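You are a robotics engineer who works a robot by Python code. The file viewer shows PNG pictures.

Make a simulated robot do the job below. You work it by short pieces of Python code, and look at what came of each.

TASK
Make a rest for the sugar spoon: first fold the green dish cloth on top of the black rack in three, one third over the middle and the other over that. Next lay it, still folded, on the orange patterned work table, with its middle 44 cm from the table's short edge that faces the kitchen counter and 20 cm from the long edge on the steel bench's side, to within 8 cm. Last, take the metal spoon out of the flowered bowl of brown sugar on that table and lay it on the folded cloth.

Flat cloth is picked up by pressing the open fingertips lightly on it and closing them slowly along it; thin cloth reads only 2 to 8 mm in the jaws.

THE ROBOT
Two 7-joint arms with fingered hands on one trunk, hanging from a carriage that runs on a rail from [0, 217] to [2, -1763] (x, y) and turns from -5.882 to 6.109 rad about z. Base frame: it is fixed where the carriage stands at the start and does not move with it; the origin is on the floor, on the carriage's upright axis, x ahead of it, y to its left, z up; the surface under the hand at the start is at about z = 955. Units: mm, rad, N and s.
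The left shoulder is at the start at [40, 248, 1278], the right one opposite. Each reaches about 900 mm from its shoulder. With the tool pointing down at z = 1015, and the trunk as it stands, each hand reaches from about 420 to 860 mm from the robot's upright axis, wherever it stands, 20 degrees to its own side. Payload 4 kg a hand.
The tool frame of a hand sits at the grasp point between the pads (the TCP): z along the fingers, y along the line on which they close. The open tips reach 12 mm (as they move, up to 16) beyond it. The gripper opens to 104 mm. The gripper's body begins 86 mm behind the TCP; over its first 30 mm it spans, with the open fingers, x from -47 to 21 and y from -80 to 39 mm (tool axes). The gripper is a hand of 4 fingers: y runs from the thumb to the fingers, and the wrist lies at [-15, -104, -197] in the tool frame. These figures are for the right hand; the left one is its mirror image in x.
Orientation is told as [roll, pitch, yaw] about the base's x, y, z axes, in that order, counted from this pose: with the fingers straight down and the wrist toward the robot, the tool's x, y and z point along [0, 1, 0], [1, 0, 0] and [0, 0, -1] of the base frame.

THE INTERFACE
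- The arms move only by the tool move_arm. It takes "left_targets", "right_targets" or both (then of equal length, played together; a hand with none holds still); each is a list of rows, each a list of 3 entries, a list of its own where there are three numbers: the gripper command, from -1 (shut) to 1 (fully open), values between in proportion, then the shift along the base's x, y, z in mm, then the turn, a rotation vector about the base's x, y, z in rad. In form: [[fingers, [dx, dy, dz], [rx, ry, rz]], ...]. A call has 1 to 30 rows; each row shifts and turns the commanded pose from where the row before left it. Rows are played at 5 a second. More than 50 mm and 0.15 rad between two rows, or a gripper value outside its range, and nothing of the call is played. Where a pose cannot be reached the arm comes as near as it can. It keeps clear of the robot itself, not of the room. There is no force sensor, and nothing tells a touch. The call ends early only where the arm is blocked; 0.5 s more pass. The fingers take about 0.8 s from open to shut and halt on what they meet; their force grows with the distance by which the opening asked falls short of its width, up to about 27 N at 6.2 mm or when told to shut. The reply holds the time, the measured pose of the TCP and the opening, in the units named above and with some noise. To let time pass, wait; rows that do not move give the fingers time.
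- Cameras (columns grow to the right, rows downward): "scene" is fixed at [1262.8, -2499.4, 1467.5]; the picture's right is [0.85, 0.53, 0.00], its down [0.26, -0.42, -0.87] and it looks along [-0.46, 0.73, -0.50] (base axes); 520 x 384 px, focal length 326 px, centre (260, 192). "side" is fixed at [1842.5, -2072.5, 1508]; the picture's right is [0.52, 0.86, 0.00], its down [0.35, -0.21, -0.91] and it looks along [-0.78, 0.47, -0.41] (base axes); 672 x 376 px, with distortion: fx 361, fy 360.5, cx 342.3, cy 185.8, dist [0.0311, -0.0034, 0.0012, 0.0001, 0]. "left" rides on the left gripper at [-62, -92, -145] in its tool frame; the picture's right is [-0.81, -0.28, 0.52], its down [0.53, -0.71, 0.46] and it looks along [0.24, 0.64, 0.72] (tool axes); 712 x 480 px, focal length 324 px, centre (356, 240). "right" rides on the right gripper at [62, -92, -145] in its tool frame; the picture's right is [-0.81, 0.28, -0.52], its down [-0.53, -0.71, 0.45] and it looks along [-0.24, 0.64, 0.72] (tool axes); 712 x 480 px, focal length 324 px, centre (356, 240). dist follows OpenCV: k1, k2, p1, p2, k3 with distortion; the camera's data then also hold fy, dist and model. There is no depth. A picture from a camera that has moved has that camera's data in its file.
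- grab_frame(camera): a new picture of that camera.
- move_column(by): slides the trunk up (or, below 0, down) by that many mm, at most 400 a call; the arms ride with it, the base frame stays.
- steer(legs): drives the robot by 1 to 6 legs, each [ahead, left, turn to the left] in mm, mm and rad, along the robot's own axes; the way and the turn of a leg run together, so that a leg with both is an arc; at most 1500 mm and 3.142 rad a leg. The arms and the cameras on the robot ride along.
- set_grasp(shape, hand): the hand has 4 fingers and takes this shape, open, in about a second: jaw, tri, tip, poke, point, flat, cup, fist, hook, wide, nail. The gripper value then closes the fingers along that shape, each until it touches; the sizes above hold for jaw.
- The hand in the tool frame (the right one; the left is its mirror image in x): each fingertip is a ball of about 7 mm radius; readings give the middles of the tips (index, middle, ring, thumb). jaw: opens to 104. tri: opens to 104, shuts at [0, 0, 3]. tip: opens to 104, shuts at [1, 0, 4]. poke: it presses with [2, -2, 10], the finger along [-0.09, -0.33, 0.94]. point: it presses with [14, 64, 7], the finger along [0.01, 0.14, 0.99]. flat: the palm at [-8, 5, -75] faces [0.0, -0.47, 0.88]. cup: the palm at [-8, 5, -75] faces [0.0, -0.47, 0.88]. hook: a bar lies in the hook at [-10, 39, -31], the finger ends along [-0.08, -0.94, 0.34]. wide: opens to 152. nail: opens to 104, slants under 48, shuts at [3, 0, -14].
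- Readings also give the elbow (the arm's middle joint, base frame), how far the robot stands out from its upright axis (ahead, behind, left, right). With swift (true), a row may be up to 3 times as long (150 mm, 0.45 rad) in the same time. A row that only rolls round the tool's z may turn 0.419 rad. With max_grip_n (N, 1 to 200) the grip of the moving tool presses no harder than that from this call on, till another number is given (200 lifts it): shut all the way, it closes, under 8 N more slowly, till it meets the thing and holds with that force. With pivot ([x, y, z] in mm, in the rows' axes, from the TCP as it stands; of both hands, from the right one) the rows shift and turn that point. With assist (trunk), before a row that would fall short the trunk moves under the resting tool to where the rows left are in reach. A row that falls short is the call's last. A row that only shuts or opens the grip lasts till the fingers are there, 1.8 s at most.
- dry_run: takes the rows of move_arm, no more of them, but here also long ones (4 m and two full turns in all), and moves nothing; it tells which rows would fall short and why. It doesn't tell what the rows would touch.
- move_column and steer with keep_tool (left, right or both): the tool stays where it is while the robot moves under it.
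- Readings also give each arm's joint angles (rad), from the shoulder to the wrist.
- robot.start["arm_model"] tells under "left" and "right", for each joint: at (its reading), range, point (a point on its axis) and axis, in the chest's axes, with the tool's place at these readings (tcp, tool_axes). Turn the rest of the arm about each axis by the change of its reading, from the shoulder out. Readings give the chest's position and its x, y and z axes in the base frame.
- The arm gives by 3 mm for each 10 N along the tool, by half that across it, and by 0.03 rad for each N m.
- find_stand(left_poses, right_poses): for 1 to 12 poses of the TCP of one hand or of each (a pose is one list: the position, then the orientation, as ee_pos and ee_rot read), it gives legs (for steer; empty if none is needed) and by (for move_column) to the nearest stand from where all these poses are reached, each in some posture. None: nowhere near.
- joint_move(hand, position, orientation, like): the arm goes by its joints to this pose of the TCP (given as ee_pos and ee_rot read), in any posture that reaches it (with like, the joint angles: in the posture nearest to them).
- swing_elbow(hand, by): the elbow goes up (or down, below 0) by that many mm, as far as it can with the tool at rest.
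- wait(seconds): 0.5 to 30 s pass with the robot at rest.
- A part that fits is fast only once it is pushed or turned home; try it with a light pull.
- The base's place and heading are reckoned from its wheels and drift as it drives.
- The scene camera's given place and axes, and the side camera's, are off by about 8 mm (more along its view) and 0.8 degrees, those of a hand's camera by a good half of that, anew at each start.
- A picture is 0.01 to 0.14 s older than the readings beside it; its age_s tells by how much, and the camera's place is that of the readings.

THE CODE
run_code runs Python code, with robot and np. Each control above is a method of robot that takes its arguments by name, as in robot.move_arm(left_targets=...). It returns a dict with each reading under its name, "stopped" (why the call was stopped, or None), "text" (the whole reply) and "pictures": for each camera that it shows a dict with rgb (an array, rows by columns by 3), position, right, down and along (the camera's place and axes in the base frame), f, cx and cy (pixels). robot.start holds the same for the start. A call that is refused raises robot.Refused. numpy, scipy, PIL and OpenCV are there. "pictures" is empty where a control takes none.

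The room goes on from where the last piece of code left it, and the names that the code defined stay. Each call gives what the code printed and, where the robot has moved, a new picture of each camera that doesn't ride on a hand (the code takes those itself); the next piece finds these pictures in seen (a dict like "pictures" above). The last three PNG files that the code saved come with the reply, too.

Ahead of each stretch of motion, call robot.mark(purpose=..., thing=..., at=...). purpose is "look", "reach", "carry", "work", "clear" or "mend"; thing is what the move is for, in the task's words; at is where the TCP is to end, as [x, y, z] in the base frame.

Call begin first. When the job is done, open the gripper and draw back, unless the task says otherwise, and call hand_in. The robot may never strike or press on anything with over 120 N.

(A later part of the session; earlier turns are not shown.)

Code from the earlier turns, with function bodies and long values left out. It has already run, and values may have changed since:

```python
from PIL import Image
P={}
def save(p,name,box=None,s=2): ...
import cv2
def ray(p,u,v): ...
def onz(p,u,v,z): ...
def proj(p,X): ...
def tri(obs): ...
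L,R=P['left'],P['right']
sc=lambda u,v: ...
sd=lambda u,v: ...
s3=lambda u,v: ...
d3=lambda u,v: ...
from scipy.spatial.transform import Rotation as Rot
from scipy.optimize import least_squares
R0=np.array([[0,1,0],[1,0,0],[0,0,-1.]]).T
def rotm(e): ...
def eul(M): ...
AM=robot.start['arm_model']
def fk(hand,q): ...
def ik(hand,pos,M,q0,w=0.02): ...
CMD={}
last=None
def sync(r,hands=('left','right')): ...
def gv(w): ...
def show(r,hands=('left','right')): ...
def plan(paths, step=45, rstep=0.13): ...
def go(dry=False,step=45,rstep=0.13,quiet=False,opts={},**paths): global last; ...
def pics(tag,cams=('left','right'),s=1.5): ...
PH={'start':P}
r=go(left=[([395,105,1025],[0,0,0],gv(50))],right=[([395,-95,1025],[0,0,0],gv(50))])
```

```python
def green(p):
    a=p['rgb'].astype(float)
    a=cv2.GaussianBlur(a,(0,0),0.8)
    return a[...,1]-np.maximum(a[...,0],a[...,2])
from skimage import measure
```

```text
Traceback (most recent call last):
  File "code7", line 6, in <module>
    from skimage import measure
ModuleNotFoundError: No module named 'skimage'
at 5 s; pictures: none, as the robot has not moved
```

```python
def green(p):
    a=p['rgb'].astype(float)
    a=cv2.GaussianBlur(a,(0,0),0.8)
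    return a[...,1]-np.maximum(a[...,0],a[...,2])
def edgepts(p,a,b,n=25,t0=0.05,t1=0.95,w=5):
    from scipy.ndimage import map_coordinates
    G=p['rgb'].astype(float);G=cv2.GaussianBlur(G[...,1]-0.3*G[...,2],(0,0),0.7)
    a=np.array(a)/1.5;b=np.array(b)/1.5;d=(b-a)/np.linalg.norm(b-a);nn=np.array([-d[1],d[0]]);out=[]
    for t in np.linspace(t0,t1,n):
        c=a+(b-a)*t;s=np.arange(-w,w,0.25);X=c+s[:,None]*nn
        v=map_coordinates(G,[X[:,1],X[:,0]],order=1,mode='nearest');g=np.abs(np.gradient(v))
        k=g.argmax();g2=np.where((np.abs(s-s[k])<1.6),g,0)
        out.append(c+nn*(g2@s)/g2.sum()+0.5)
    return np.array(out)
H=PH['hover1']
E=[] # cam, pic, edge name, pts
def add(cam,pic,name,a,b,**k): E.append((cam,pic,name,edgepts(pic,a,b,**k)))
add('left',L,'far',(690,310),(1003,114));add('left',L,'left',(690,310),(988,719));add('left',L,'right',(1003,114),(1066,141),n=6,t0=.15,t1=.85)
add('right',R,'far',(153,234),(397,380));add('right',R,'right',(397,380),(188,719));add('right',R,'left',(153,234),(0,338),n=12)
l,r_=H['left'],H['right']
add('left',l,'far',(468,211),(716,16));add('left',l,'right',(716,16),(1066,192));add('left',l,'near',(598,579),(1066,352));add('left',l,'left',(468,211),(598,579),t1=0.18,n=6);add('left',l,'left',(468,211),(598,579),t0=0.6,t1=0.75,n=6)
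add('right',r_,'far',(366,10),(607,203));add('right',r_,'left',(366,10),(0,188));add('right',r_,'near',(481,551),(0,298));add('right',r_,'right',(607,203),(481,551),t1=0.2,n=6);add('right',r_,'right',(607,203),(481,551),t0=0.62,t1=0.8,n=6)
def corr(p,c):
    B=np.array([p['right'],p['down'],p['along']]).T
    B2=B@Rot.from_rotvec(c[:3]).as_matrix()
    q=dict(p);q['right'],q['down'],q['along']=B2.T;q['position']=np.array(p['position'])+B@c[3:6];return q
def res(x):
    cal={'left':x[:6],'right':x[6:12]};cx,cy,th,ln,wd,z=x[12:18];o=[]
    u=np.array([np.cos(th),np.sin(th),0]);v=np.array([-np.sin(th),np.cos(th),0]);c=np.array([cx,cy,z])
    ed={'far':(c+u*ln/2,v),'near':(c-u*ln/2,v),'left':(c+v*wd/2,u),'right':(c-v*wd/2,u)}
    for cam,pic,name,pts in E:
        q=corr(pic,cal[cam]);a,d=ed[name];A=proj(q,a-d*50);B=proj(q,a+d*50);t=(B-A)/np.linalg.norm(B-A)
        o+=list(((pts-A)@np.array([-t[1],t[0]]))/2.0)
    o+=list(x[:3]/0.006)+list(x[3:6]/3)+list(x[6:9]/0.006)+list(x[9:12]/3)+[(z-957)/5]
    return np.array(o)
s=least_squares(res,np.r_[np.zeros(12),527,5,0,330,240,957],loss='soft_l1',x_scale=np.r_[[.01]*3,[3]*3,[.01]*3,[3]*3,3,3,.01,3,3,3])
np.set_printoptions(precision=4,suppress=True)
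print(s.x,np.std(s.fun[:-13])*2)
print(np.sqrt(np.diag(np.linalg.inv(s.jac.T@s.jac))))
CAL={'left':s.x[:6],'right':s.x[6:12]}
np.set_printoptions(precision=1,suppress=True)
print(onz(l,598/1.5,579/1.5,957),onz(r_,481/1.5,551/1.5,957))
print('board',onz(corr(r_,CAL['right']),255/1.5,550/1.5,980))
```

```text
[ -0.0039   0.0005  -0.006   -2.7472  -2.0799   3.7043   0.0037  -0.0028
  -0.0055   0.6036   5.6848  -4.0112 531.4705   5.7782   0.0021 321.4386
 241.4364 953.8871] 0.2868216674092637
[0.0037 0.0038 0.0027 3.837  2.9241 3.9485 0.0037 0.0036 0.0022 2.529
 4.1749 3.8896 4.2107 3.3698 0.0031 0.9332 0.6799 3.4132]
[366.8 122.9 957. ] [ 375.9 -111.2  957. ]
board [328.6 -31.2 980. ]
at 5 s; pictures: none, as the robot has not moved
```

```python
r=robot.grab_frame(camera='left');print(r.keys());print(r['text'])
sync(last)
robot.mark(purpose='reach',thing='green dish cloth, near edge',at=[400,104,966])
r=go(left=[([400,104,975],[0,0.02,0],None,2),([400,104,966],None,None,2)],right=[([400,-93,975],[0,0.02,0],None,2),([400,-93,966],None,None,2)])
p=pics('touch1')
```

```text
dict_keys(['stopped', 'text', 'taken', 'pictures'])
taken
t 6.0 stopped None base [-1.9, 0.1, -0.0] chest [-0.8, -0.3, 1428.4]
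left [399.5, 101.8, 967.7] [-0.004, 0.016, -0.002] w 49.2 cmd [400. 104. 966.] elbow [27.8, 341.5, 1116.0] 
   tips [[-6.0, 31.2, 4.6], [11.3, 30.9, 3.1], [27.4, 32.9, -0.3], [-0.1, -33.3, 2.9]] q [-0.117, 0.344, -0.607, 2.101, -0.188, -1.311, 0.716]
right [400.2, -92.6, 968.3] [0.005, 0.021, -0.001] w 49.4 cmd [400. -93. 966.] elbow [144.8, -425.4, 1174.6] 
   tips [[6.9, 32.3, 4.0], [-11.0, 31.9, 2.4], [-26.9, 32.6, -0.5], [0.0, -32.7, 2.6]] q [0.34, 0.656, -1.105, 2.087, 0.012, -1.379, 1.208]
at 6 s; pictures: scene, side, left.png, right.png
```

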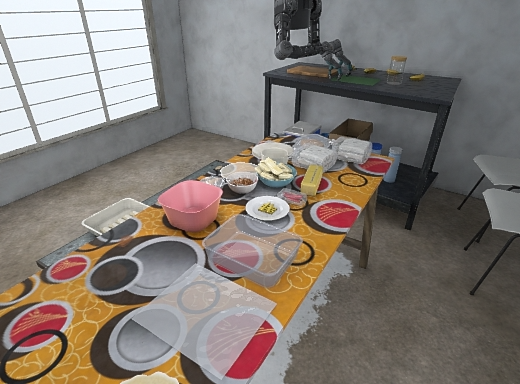

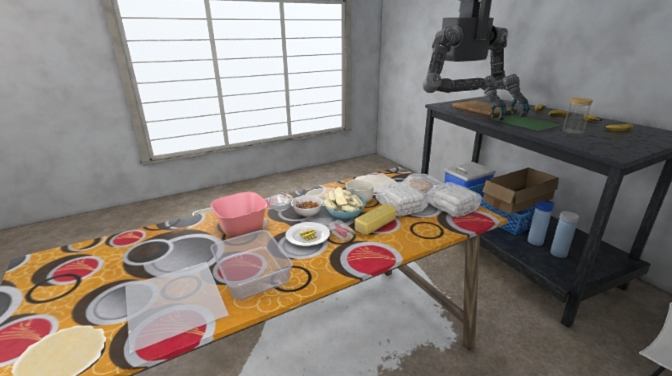

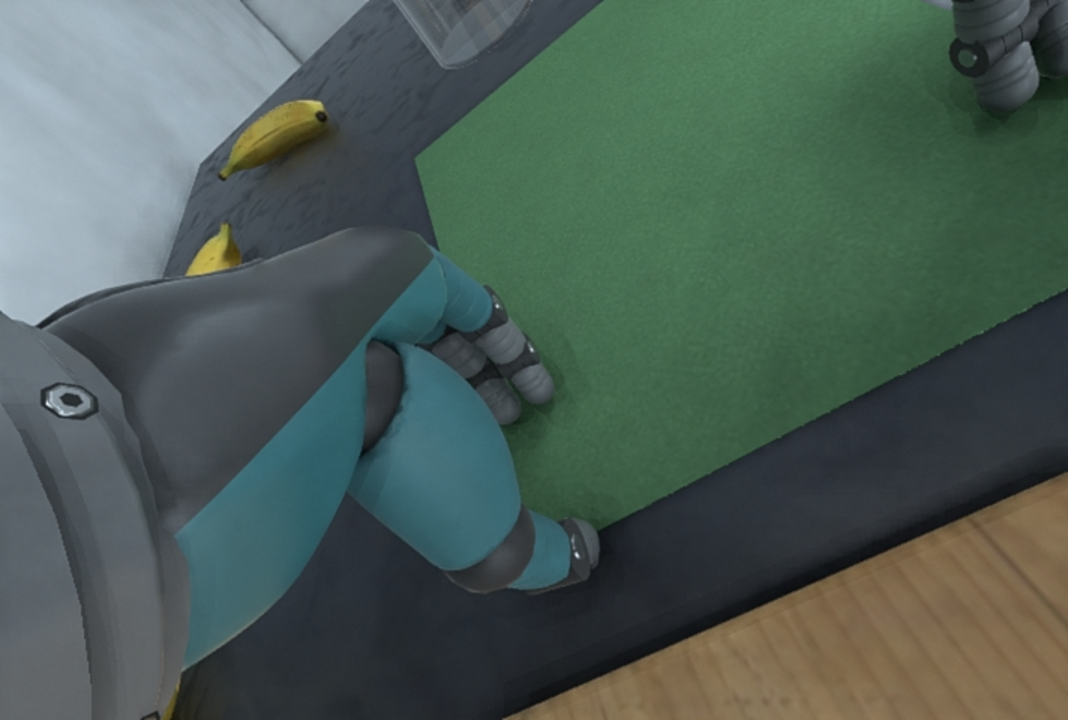

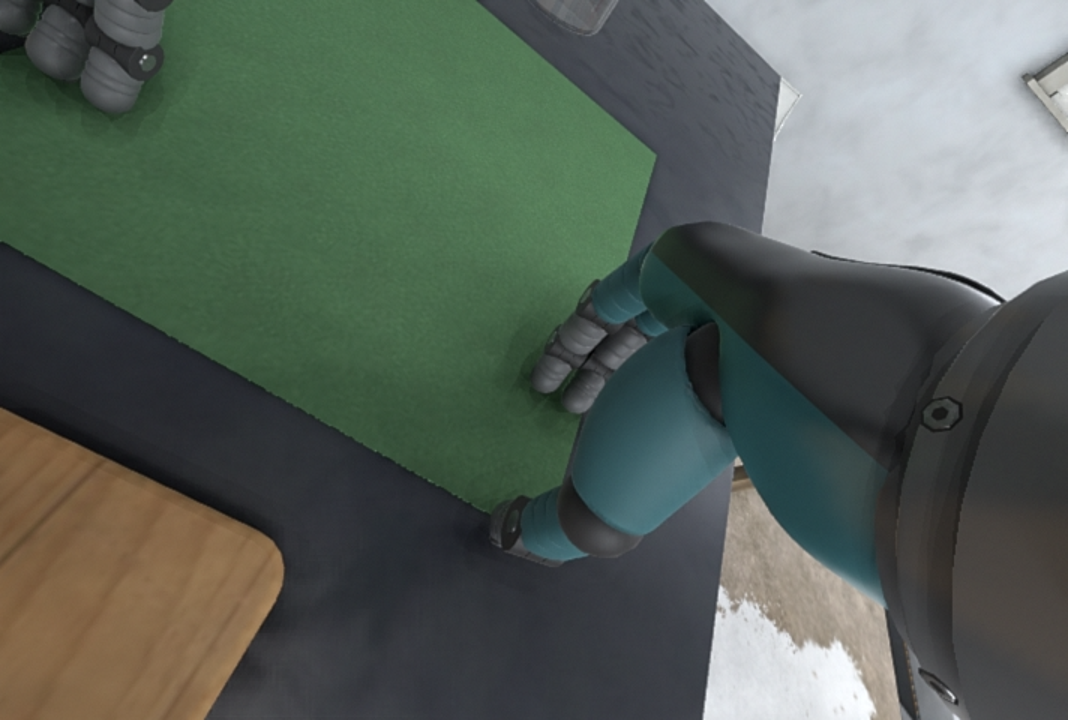

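```python
robot.mark(purpose='reach',thing='green dish cloth, near edge',at=[422,104,966])
r=go(left=[([422,104,966],None,-1,8),(None,None,-1,2)],right=[([422,-93,966],None,-1,8),(None,None,-1,2)])
p=pics('pinch1')
```

```text
t 8.5 stopped None base [-1.9, 0.1, -0.0] chest [-0.6, -0.3, 1428.3]
left [421.6, 105.1, 968.7] [-0.003, 0.021, 0.0] w 0.0 cmd [422. 104. 966.] elbow [45.7, 339.4, 1114.8] 
   tips [[-6.8, 2.4, 4.1], [11.5, 0.4, 4.4], [26.3, -0.4, 0.9], [0.4, -6.7, 3.7]] q [-0.061, 0.325, -0.59, 2.049, -0.15, -1.316, 0.688]
right [424.5, -93.4, 968.7] [0.005, 0.019, -0.001] w 0.0 cmd [422. -93. 966.] elbow [155.7, -417.3, 1172.5] 
   tips [[6.5, 4.9, 4.3], [-10.4, 3.6, 3.0], [-27.2, 2.2, 0.7], [0.3, -4.6, 3.0]] q [0.372, 0.634, -1.084, 2.03, 0.049, -1.354, 1.175]
at 10 s; pictures: scene, side, left.png, right.png
```

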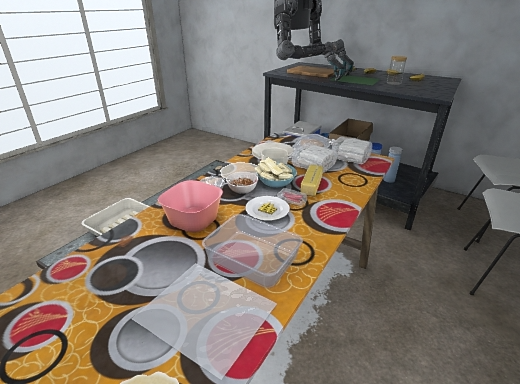

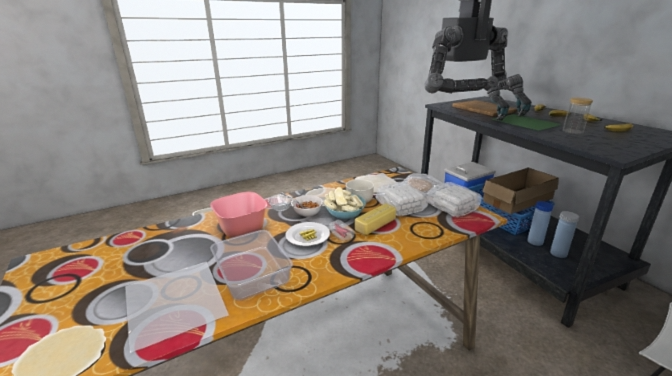

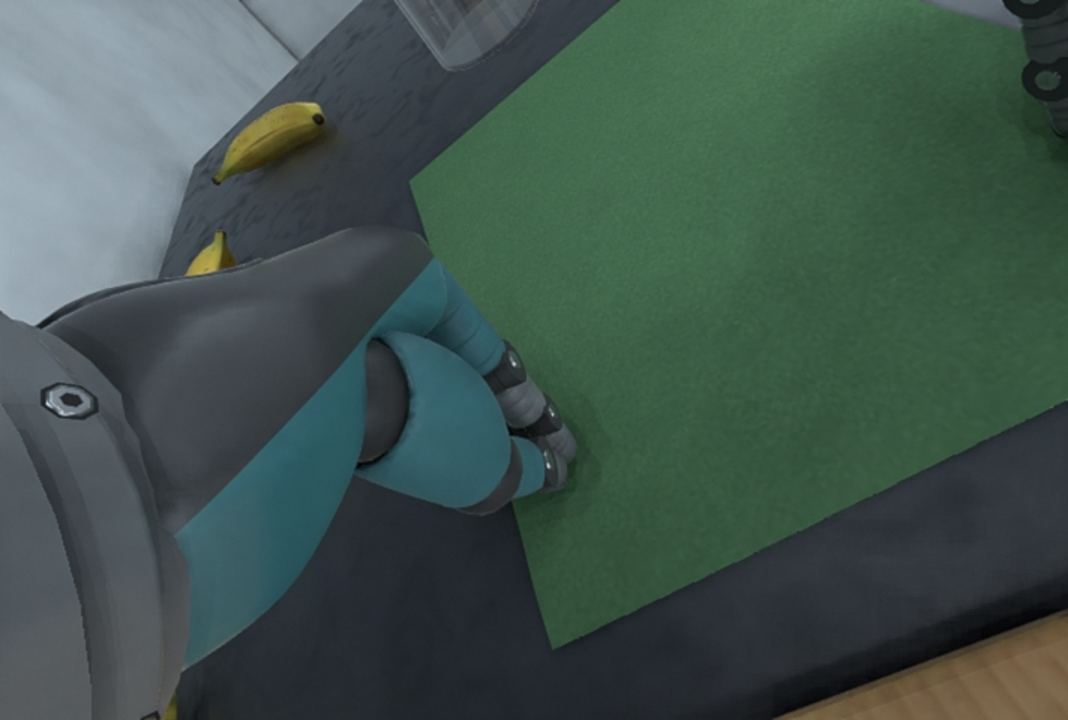

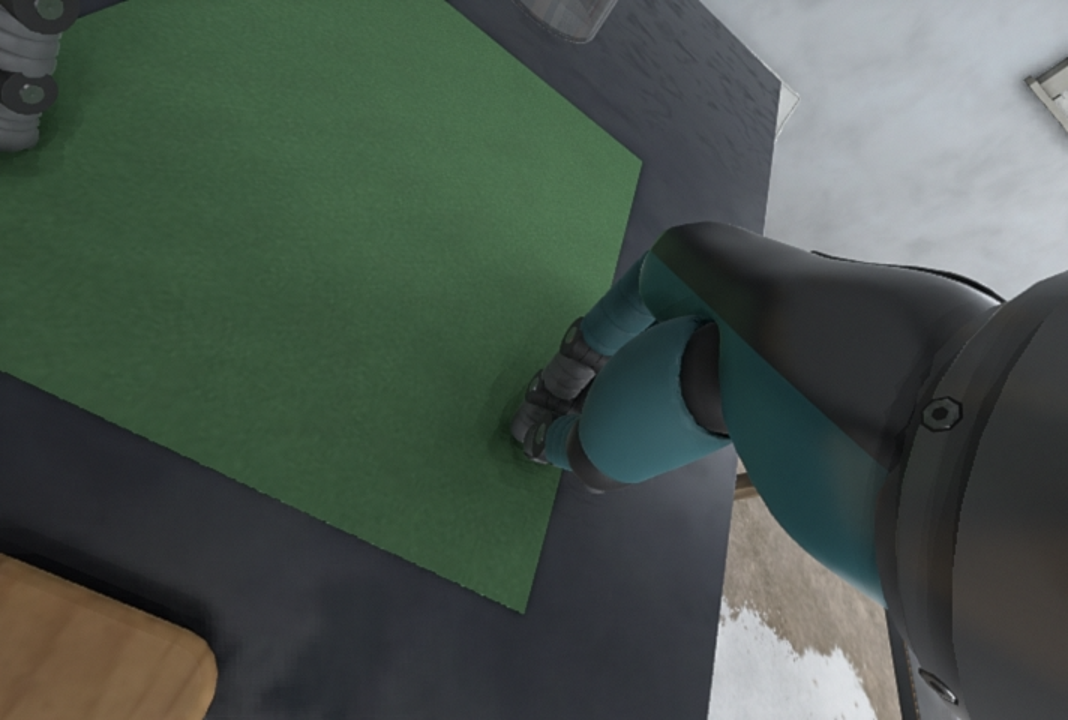

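```python
T=PH['touch1'];Q=PH['pinch1']
def tipsw(r,h): return np.array(r[h+'_ee_pos'])+np.array(r[h+'_fingertips'])@rotm(r[h+'_ee_rot']).T
add('left',T['left'],'far',(415,159),(604,0));add('left',T['left'],'near',(610,524),(1066,288));add('left',T['left'],'left',(415,159),(438,245),n=8,t1=.85)
add('right',T['right'],'far',(657,154),(478,0));add('right',T['right'],'near',(480,508),(0,241));add('right',T['right'],'right',(657,154),(631,250),n=8,t1=.85)
add('left',Q['left'],'far',(410,180),(618,0));add('left',Q['left'],'near',(552,650),(1066,401));add('left',Q['left'],'left',(410,180),(552,650),n=6,t1=.11,t0=.02);add('left',Q['left'],'left',(410,180),(552,650),n=8,t0=.73,t1=.97)
add('right',Q['right'],'far',(642,161),(447,0));add('right',Q['right'],'near',(524,613),(0,371));add('right',Q['right'],'right',(642,161),(524,613),n=8,t1=.24);add('right',Q['right'],'right',(642,161),(524,613),n=8,t0=.73,t1=.97)
s=least_squares(res,s.x,loss='soft_l1',x_scale=np.r_[[.01]*3,[3]*3,[.01]*3,[3]*3,3,3,.01,3,3,3])
np.set_printoptions(precision=4,suppress=True)
print(s.x,np.std(s.fun[:-13])*2)
print(np.sqrt(np.diag(np.linalg.inv(s.jac.T@s.jac))))
np.set_printoptions(precision=1,suppress=True)
tl=np.array([399.5,101.8,967.7])+np.array([[-6.0, 31.2, 4.6], [11.3, 30.9, 3.1], [27.4, 32.9, -0.3], [-0.1, -33.3, 2.9]])@rotm([-0.004,0.016,-0.002]).T
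tr=np.array([400.2,-92.6,968.3])+np.array([[6.9, 32.3, 4.0], [-11.0, 31.9, 2.4], [-26.9, 32.6, -0.5], [0.0, -32.7, 2.6]])@rotm([0.005,0.021,-0.001]).T
print(tl,tr)
from PIL import ImageDraw
def overlay(p,pts,name,box,s=5,rad=None):
    im=Image.fromarray(p['rgb']).crop(box);im=im.resize((im.width*s,im.height*s),Image.BICUBIC);d=ImageDraw.Draw(im)
    for X in pts:
        u=(proj(p,X)-box[:2])*s;rr=3 if rad is None else rad*p['f']/((np.array(X)-p['position'])@p['along'])*s
        d.ellipse([u[0]-rr,u[1]-rr,u[0]+rr,u[1]+rr],outline=(255,0,0))
    if name: im.save(name)
    return im
def cat(ims,name):
    W=sum(i.width for i in ims);Hh=max(i.height for i in ims);o=Image.new('RGB',(W,Hh));x=0
    for i in ims:o.paste(i,(x,0));x+=i.width
    o.save(name)
cl,cr=corr(T['left'],s.x[:6]),corr(T['right'],s.x[6:12])
cat([overlay(cl,list(tl),None,(290,200,430,410),rad=7),overlay(cl,list(tr),None,(600,0,712,120),rad=7)],'a.png')
cat([overlay(cr,list(tr),None,(290,200,430,410),rad=7),overlay(cr,list(tl),None,(0,0,130,120),rad=7)],'b.png')
```

```text
[ -0.0037   0.0003  -0.0006 -10.2929  -0.239   -5.6947   0.0019  -0.0061
  -0.0089   1.1121   1.313  -15.8489 524.9524  11.1783   0.0037 320.26
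 241.9286 963.3955] 3.323434641420305
[0.0031 0.003  0.0022 4.2728 2.4322 6.0776 0.0032 0.0028 0.0019 2.5578
 3.178  6.5945 4.393  3.5036 0.0028 0.8126 0.5061 5.6784]
[[430.6  95.7 962.6]
 [430.4 113.  964.1]
 [432.5 129.1 967.4]
 [366.2 101.8 965.3]] [[ 432.4  -85.7  963.7]
 [ 432.  -103.6  965.2]
 [ 432.8 -119.5  968. ]
 [ 367.5  -92.6  966.4]]
at 10 s; pictures: a.png, b.png
```

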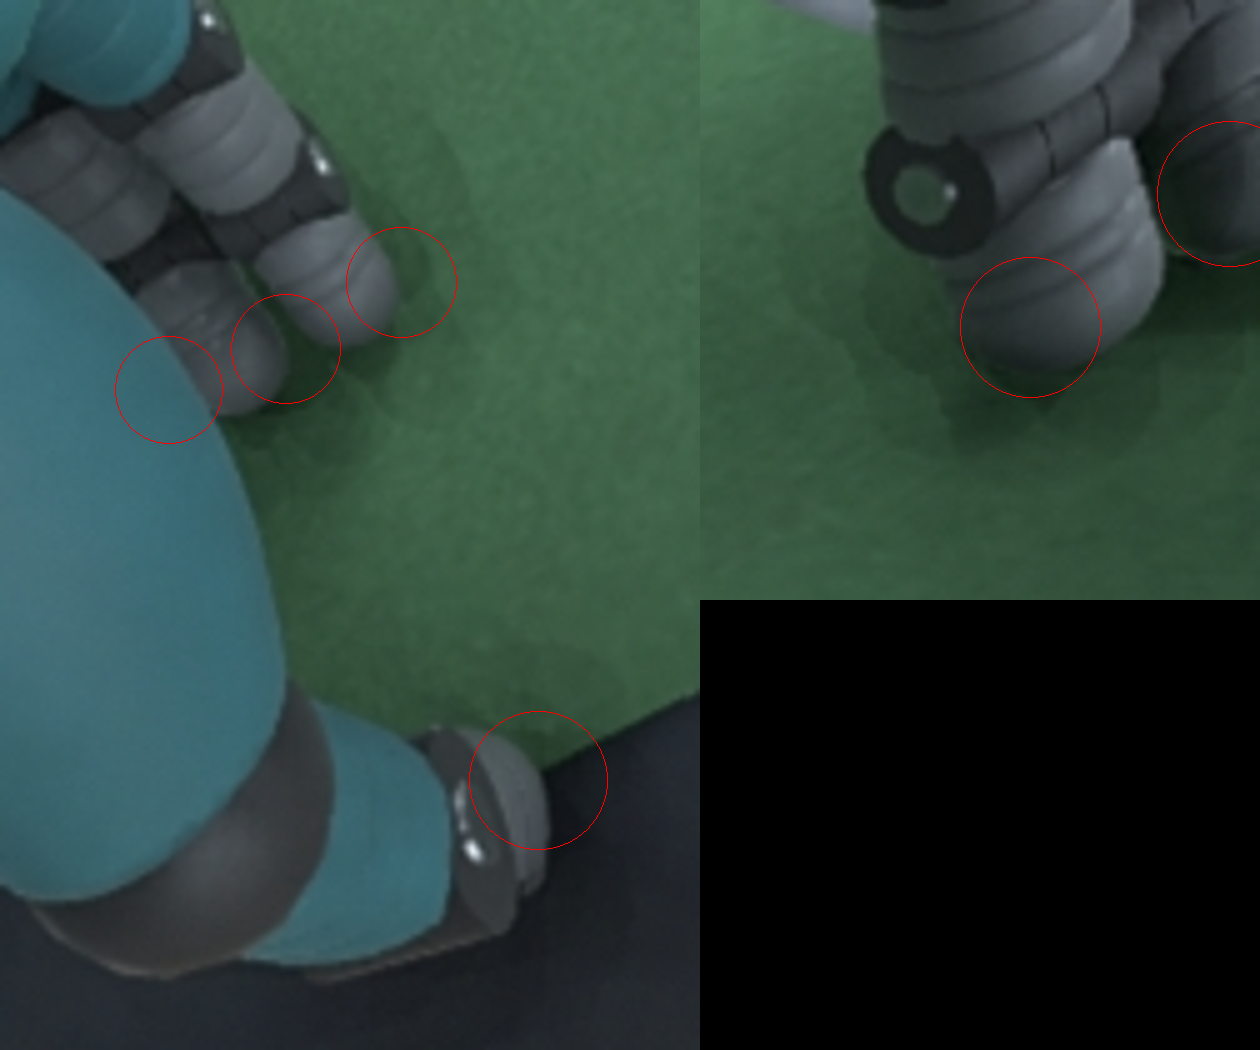

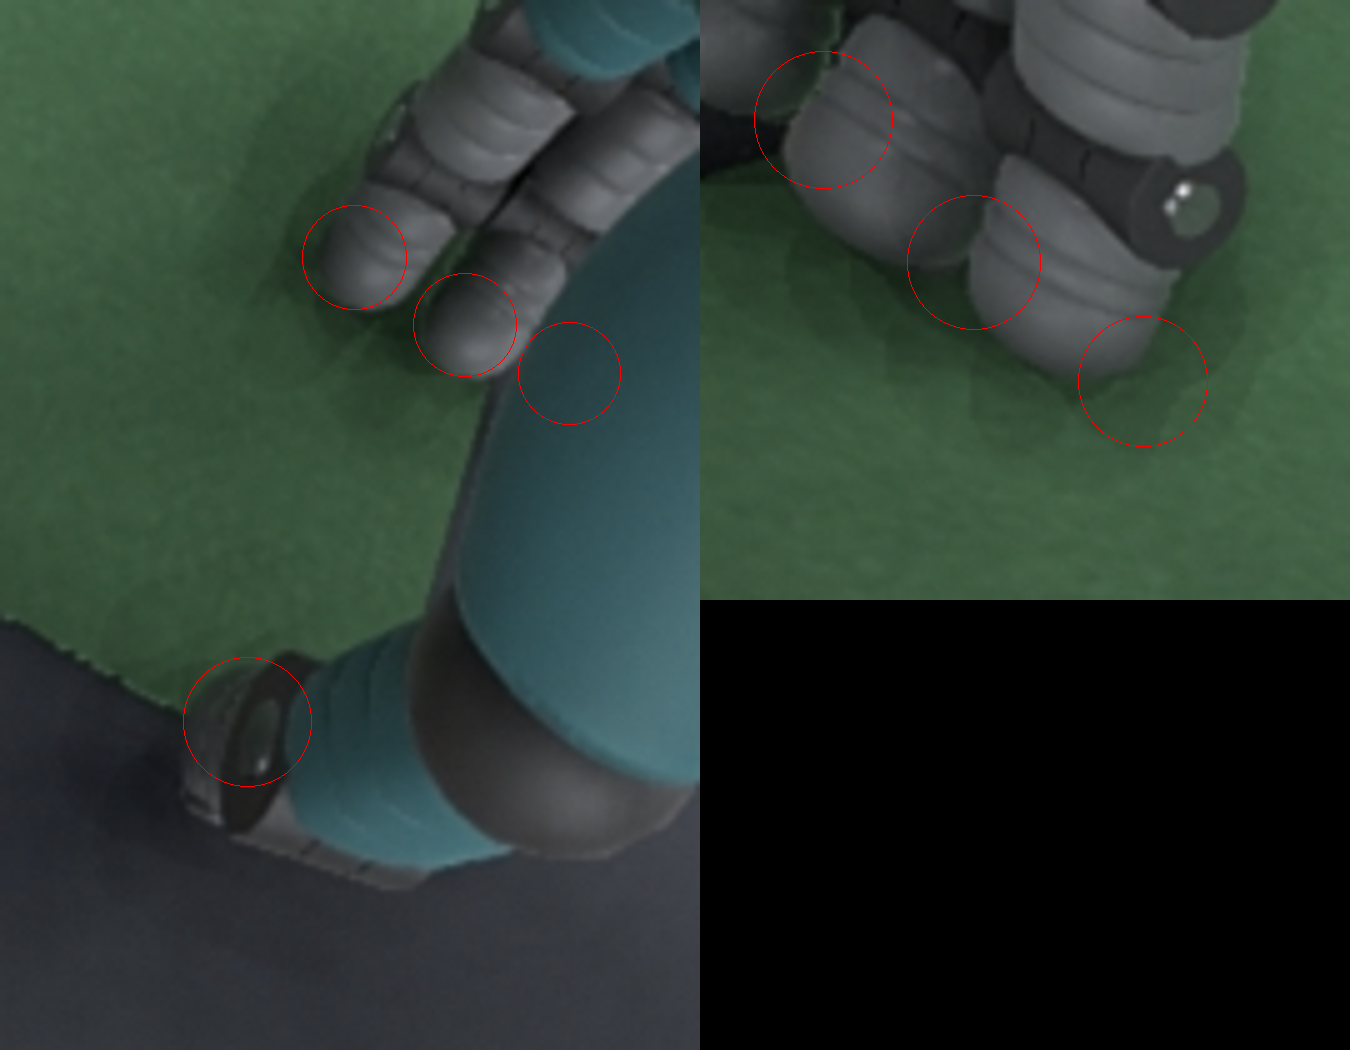

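```python
def W(pic,cam,u,v,z=955,s=1.5): return onz(corr(pic[cam],CAL[cam]),u/s,v/s,z)
print('hover',W(H,'left',468,211),W(H,'left',598,579),W(H,'right',607,203),W(H,'right',481,551))
print('touch',W(T,'left',415,159),W(T,'left',610,524),W(T,'right',657,154),W(T,'right',480,508))
print('pinch',W(Q,'left',410,180),W(Q,'left',552,650),W(Q,'right',642,161),W(Q,'right',524,613))
print('banana',W(H,'left',373,161,975),W(T,'left',322,117,975),W(Q,'left',318,120,975))
print('board',W(H,'right',133,491,980),W(T,'right',103,461,980))
for k in (H,T,Q): print(k['left']['position'],k['right']['position'])
cl,cr=corr(T['left'],CAL['left']),corr(T['right'],CAL['right'])
cat([overlay(cl,list(tl),None,(290,200,430,410),rad=7),overlay(cl,list(tr),None,(600,0,712,120),rad=7)],'a.png')
cat([overlay(cr,list(tr),None,(290,200,430,410),rad=7),overlay(cr,list(tl),None,(0,0,130,120),rad=7)],'b.png')
```

```text
hover [686.6 125.4 955. ] [370.8 125.1 955. ] [ 689.3 -113.6  955. ] [ 370.9 -114.3  955. ]
touch [686.4 125.6 955. ] [372.3  90.9 955. ] [ 689.9 -114.   955. ] [369.8 -86.1 955. ]
pinch [678.2 133.3 955. ] [364.8 125.4 955. ] [ 685.9 -105.1  955. ] [ 368.6 -115.2  955. ]
banana [856.2 203.5 975. ] [845.  201.1 975. ] [850.7 202.4 975. ]
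board [329.    8.5 980. ] [327.7   6.8 980. ]
[ 304.9   41.6 1172.1] [ 302.3  -31.1 1168.5]
[ 311.3   41.5 1113.8] [ 310.4  -29.8 1115. ]
[ 332.2   41.6 1114.6] [ 333.8  -30.8 1114.3]
at 10 s; pictures: a.png, b.png
```

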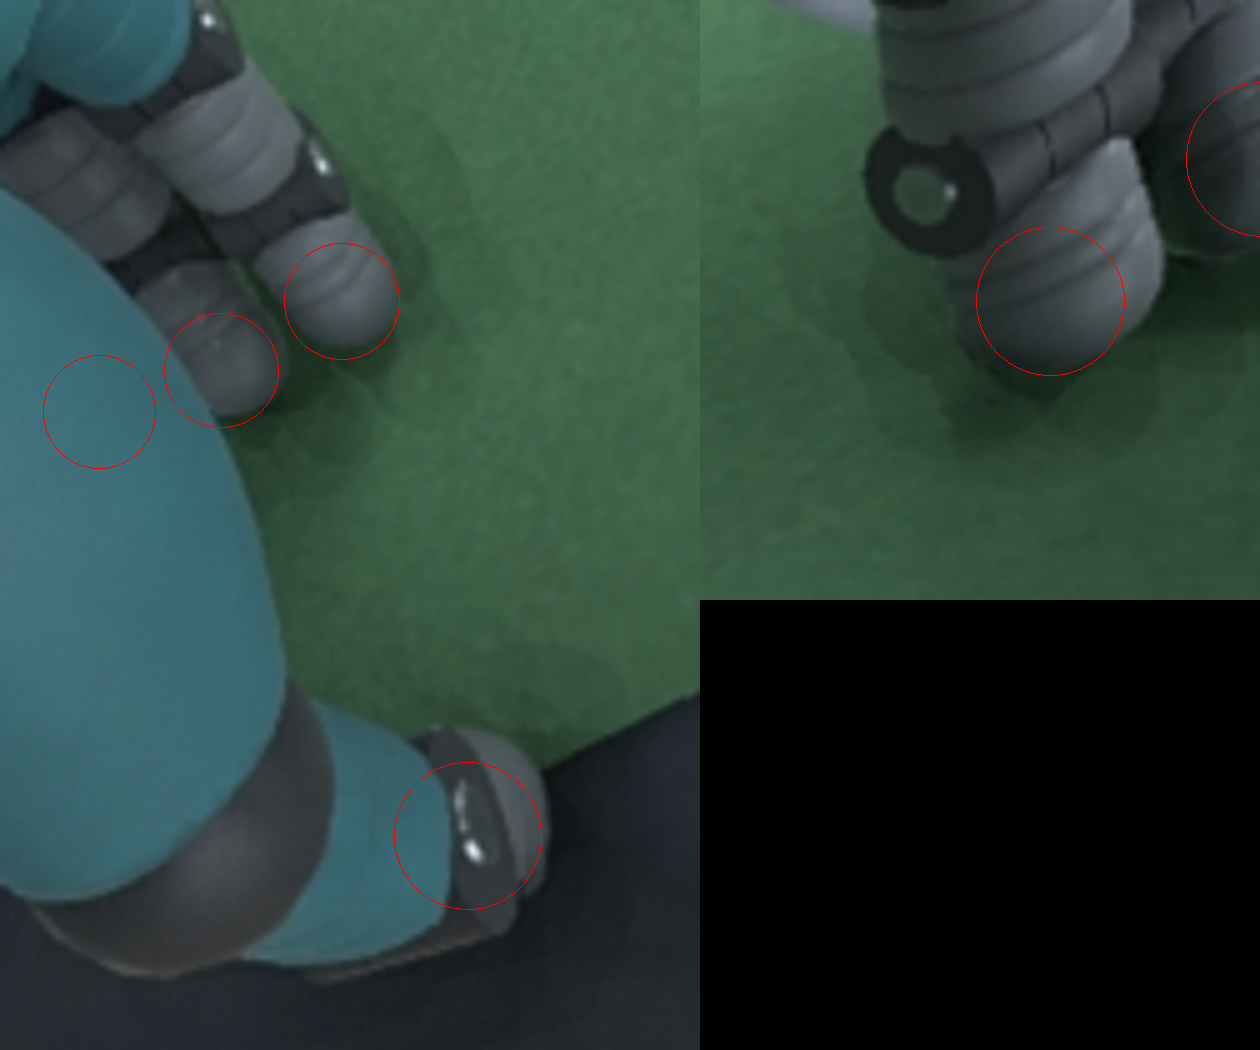

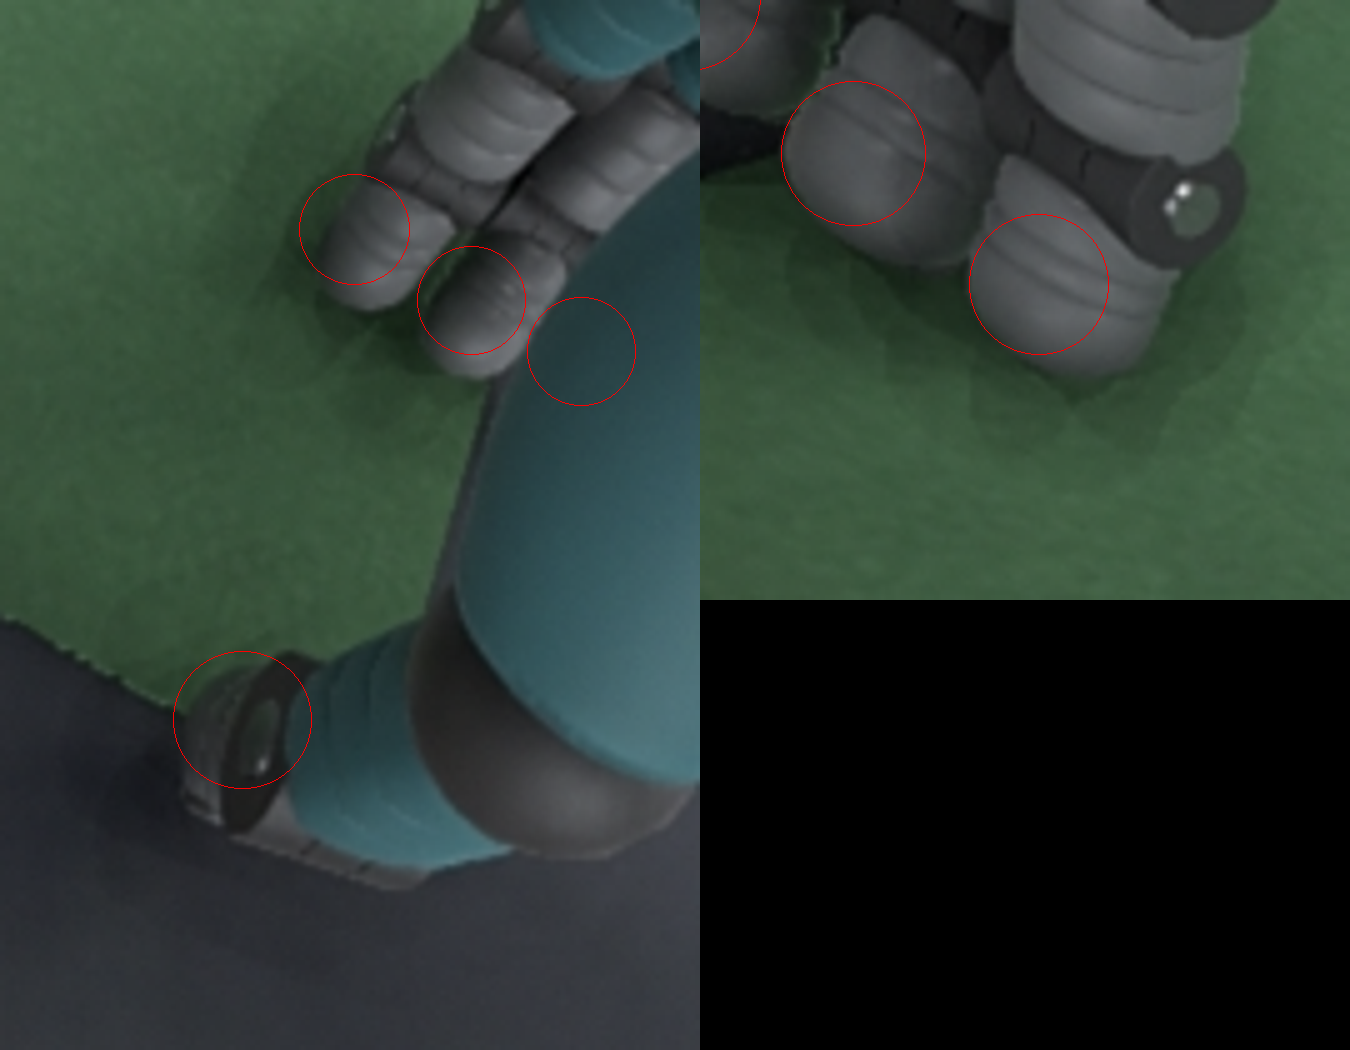

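```python
robot.mark(purpose='mend',thing='green dish cloth, near edge',at=[405,104,965])
r=go(left=[([422,104,974],None,-1,1),([405,104,975],[0,-0.035,0],gv(52),3),(None,None,None,1),([405,104,965],None,None,2)],
     right=[([422,-93,974],None,-1,1),([407,-93,975],[0,-0.035,0],gv(52),3),(None,None,None,1),([407,-93,965],None,None,2)])
print(tipsw(r,'left'),tipsw(r,'right'))
p=pics('touch2')
```

```text
t 12.8 stopped None base [-1.9, 0.1, -0.0] chest [-0.6, -0.2, 1428.9]
left [405.7, 104.0, 968.1] [-0.003, -0.023, -0.001] w 51.6 cmd [405. 104. 965.] elbow [27.7, 346.0, 1120.3] 
   tips [[-5.3, 32.5, 4.1], [10.8, 33.5, 4.7], [28.2, 33.8, -0.4], [1.1, -34.6, 2.7]] q [-0.12, 0.358, -0.616, 2.1, -0.22, -1.274, 0.738]
right [408.2, -93.3, 968.9] [0.005, -0.035, 0.0] w 50.8 cmd [407. -93. 965.] elbow [140.7, -426.4, 1174.6] 
   tips [[5.6, 33.1, 4.0], [-10.4, 32.6, 4.5], [-26.3, 34.1, -0.2], [-0.6, -33.8, 3.6]] q [0.325, 0.656, -1.105, 2.079, -0.052, -1.344, 1.22]
[[438.3  98.7 964.8]
 [439.3 114.8 964.1]
 [439.5 132.2 969.2]
 [371.2 105.1 964.6]] [[ 441.4  -87.7  966.1]
 [ 440.9 -103.7  965.5]
 [ 442.3 -119.6  970.2]
 [ 374.5  -93.9  964.1]]
at 13 s; pictures: scene, side, left.png, right.png
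```

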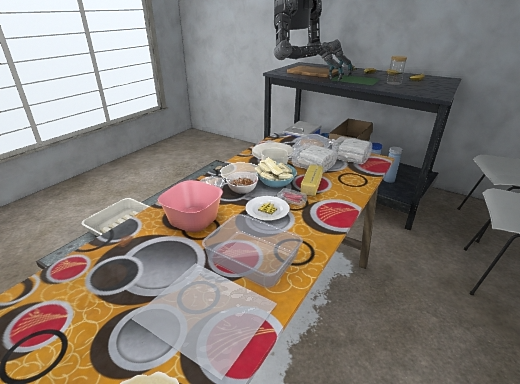

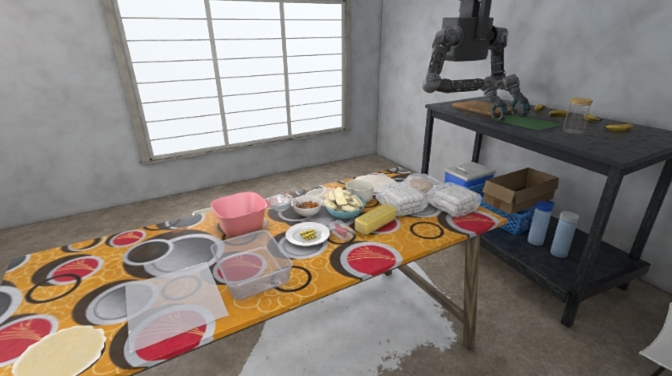

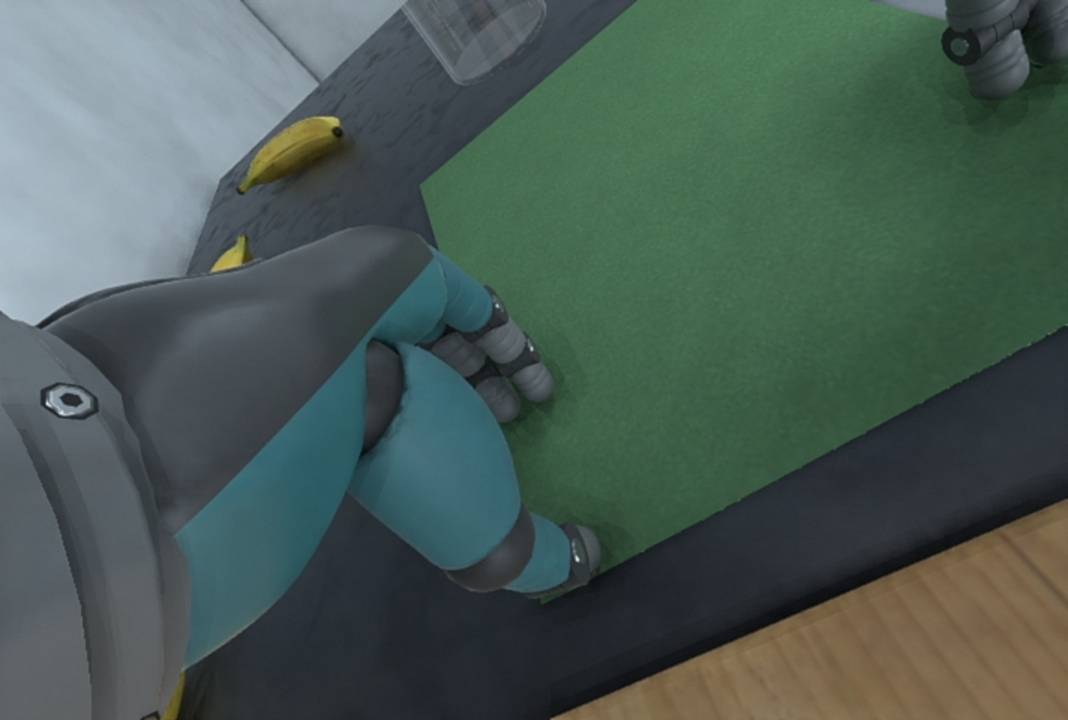

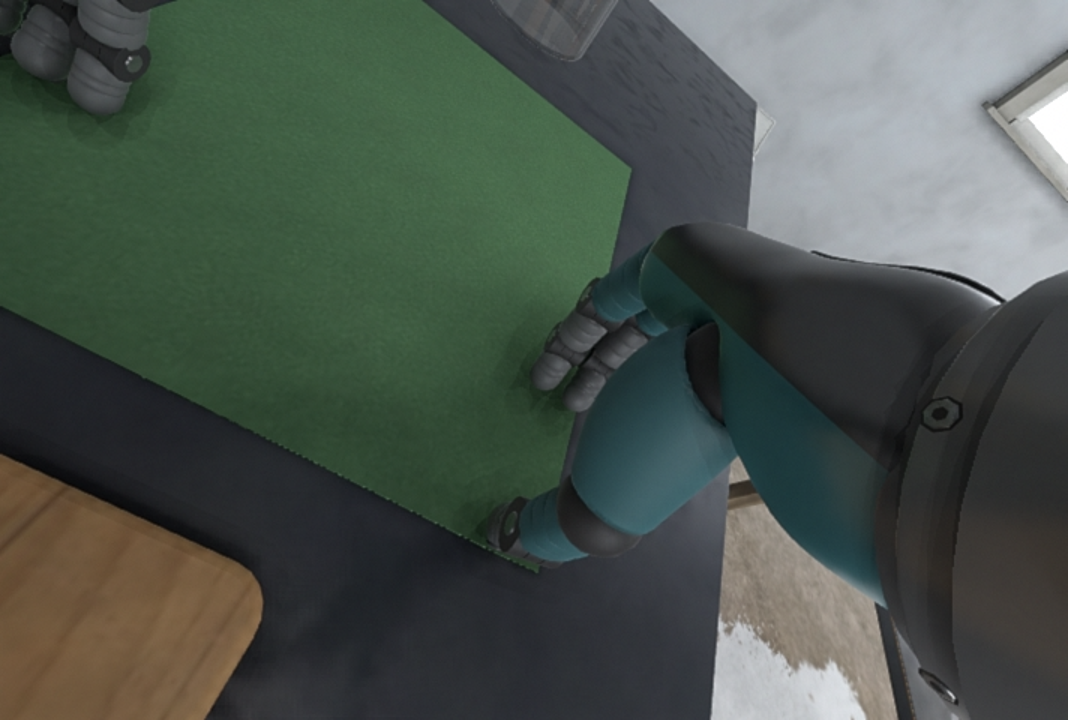

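```python
robot.mark(purpose='reach',thing='green dish cloth, near edge',at=[428,104,965])
r=go(left=[([428,104,965],None,-1,8),(None,None,-1,1)],right=[([430,-93,965],None,-1,8),(None,None,-1,1)])
p=pics('pinch2')
```

```text
t 15.1 stopped None base [-1.9, 0.1, -0.0] chest [-0.8, -0.2, 1428.7]
left [427.2, 105.4, 968.5] [-0.001, -0.022, -0.001] w 17.3 cmd [428. 104. 965.] elbow [45.0, 336.8, 1117.4] 
   tips [[-6.2, 1.1, 2.0], [11.1, 2.7, 3.8], [28.3, 0.1, 2.3], [1.0, -38.2, 2.7]] q [-0.065, 0.335, -0.602, 2.044, -0.187, -1.271, 0.714]
right [431.3, -91.5, 969.4] [0.005, -0.035, 0.0] w 0.0 cmd [430. -93. 965.] elbow [151.9, -416.7, 1172.2] 
   tips [[5.6, 4.1, 4.3], [-10.6, 2.1, 3.6], [-27.6, 0.4, 1.2], [-0.8, -8.1, 4.0]] q [0.358, 0.632, -1.084, 2.025, -0.016, -1.323, 1.19]
at 16 s; pictures: scene, side, left.png, right.png
```

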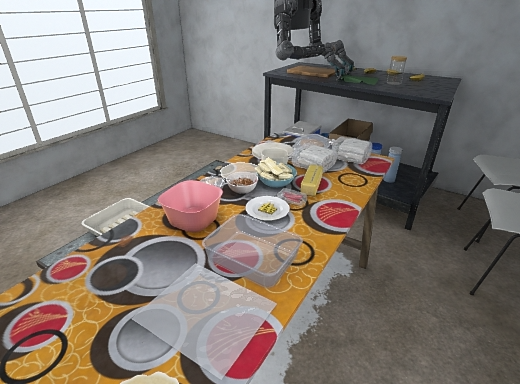

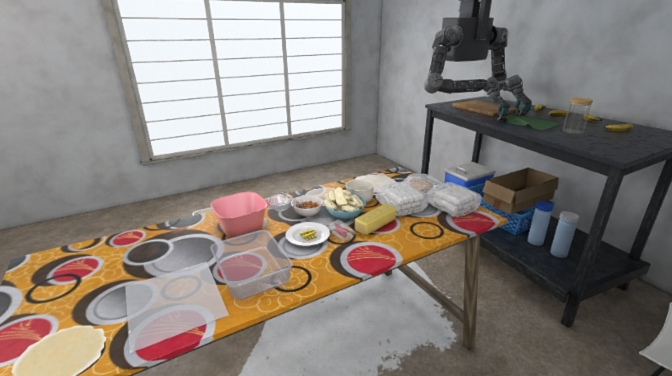

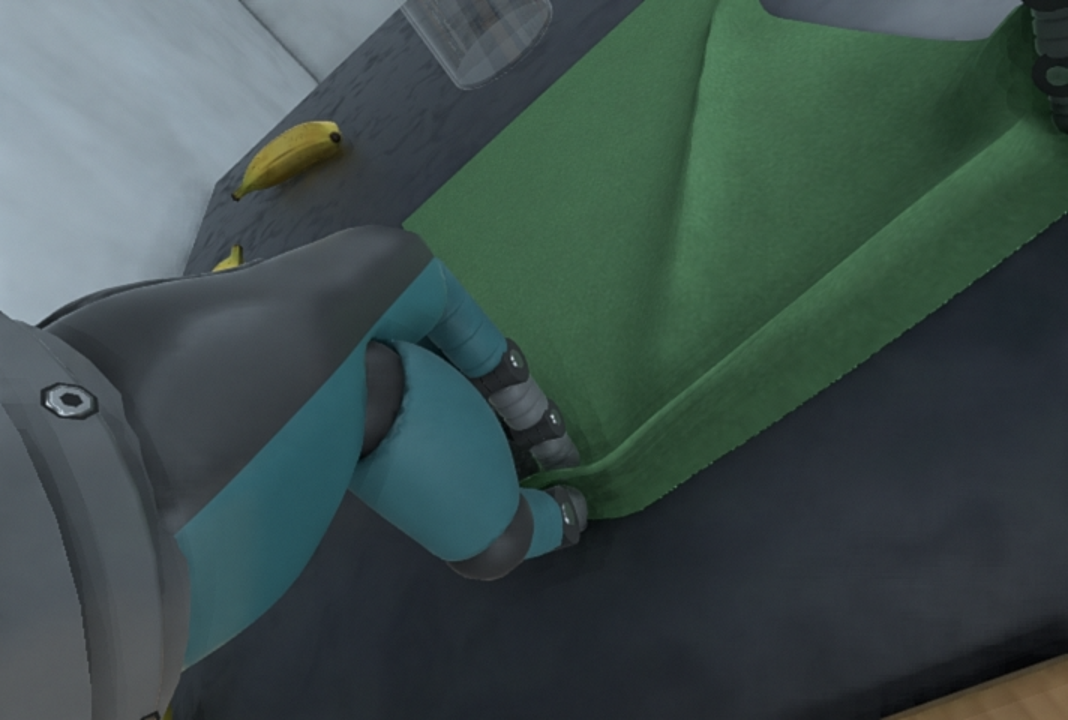

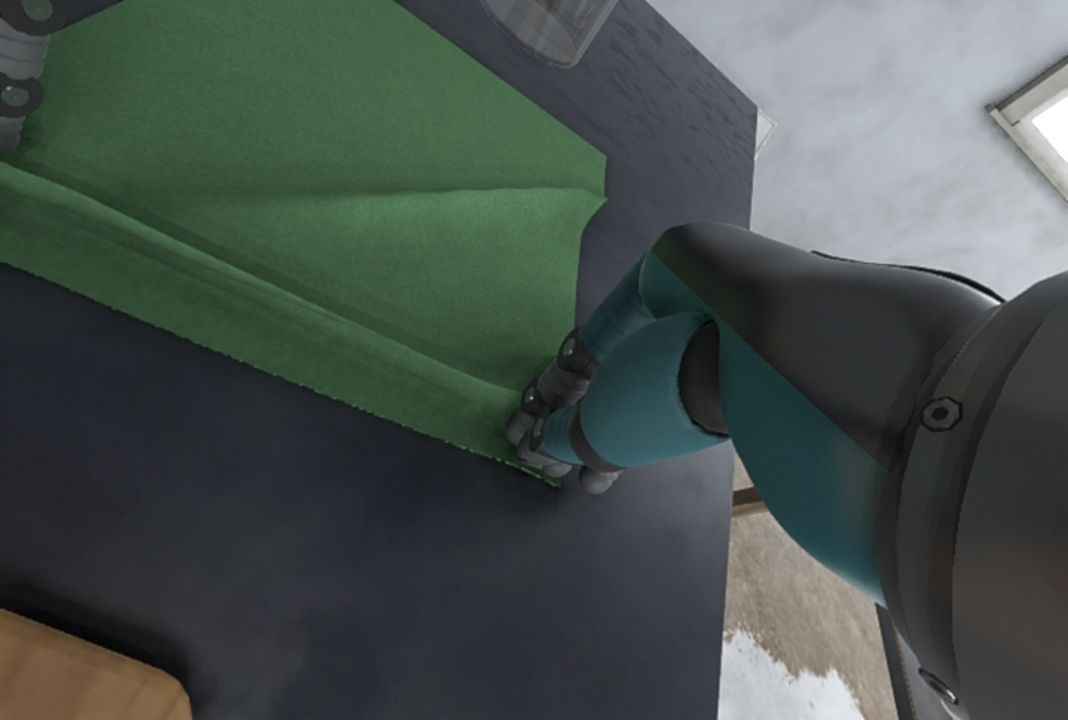

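```python
Q=PH['pinch2']
print(tipsw(last,'left'),tipsw(last,'right'))
print('near edge L',[W(Q,'left',*a,956) for a in [(590,519),(640,511),(800,405),(1066,213)]])
print('near edge R',[W(Q,'right',*a,956) for a in [(0,262),(300,385),(500,460),(560,487)]])
print('far',W(Q,'left',403,223),W(Q,'left',643,0),W(Q,'right',606,156),W(Q,'right',397,0))
print('right side',W(Q,'right',581,238),W(Q,'right',575,320),W(Q,'left',775,17),W(Q,'left',980,40))
cl,cr=corr(Q['left'],CAL['left']),corr(Q['right'],CAL['right'])
def curve_tri(pa,A,pb,B,s=1.5):
    B=np.array(B,float);t=np.linspace(0,len(B)-1,400);Bi=np.c_[np.interp(t,range(len(B)),B[:,0]),np.interp(t,range(len(B)),B[:,1])]
    for a in A:
        c=[tri([(pa,a[0]/s,a[1]/s),(pb,b[0]/s,b[1]/s)]) for b in Bi]
        k=np.argmin([x[1][0] for x in c]);print(c[k])
save(Q['left'],'a.png',box=(300,0,712,380),s=3);save(Q['right'],'b.png',box=(200,100,460,360),s=5)
```

```text
[[428.3  99.2 966.5]
 [430.  116.5 964.7]
 [427.4 133.7 966.2]
 [389.1 106.4 965. ]] [[ 435.5  -85.9  965.3]
 [ 433.5 -102.1  965.8]
 [ 431.7 -119.1  968.1]
 [ 423.3  -92.3  965.1]]
near edge L [array([402.6,  96.6, 956. ]), array([397.1,  79.5, 956. ]), array([403.2,  20.8, 956. ]), array([415.8, -65.2, 956. ])]
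near edge R [array([394.9,  66.7, 956. ]), array([406.7, -12.6, 956. ]), array([420.3, -85.5, 956. ]), array([ 423.5, -112.9,  956. ])]
far [663.7 154.1 955. ] [698.6 -62.8 955. ] [692.4 -80.5 955. ] [674.4  89.2 955. ]
right side [580.1 -84.9 955. ] [514.2 -97.5 955. ] [585.7 -85.5 955. ] [ 492.  -105.8  955. ]
at 16 s; pictures: a.png, b.png
```

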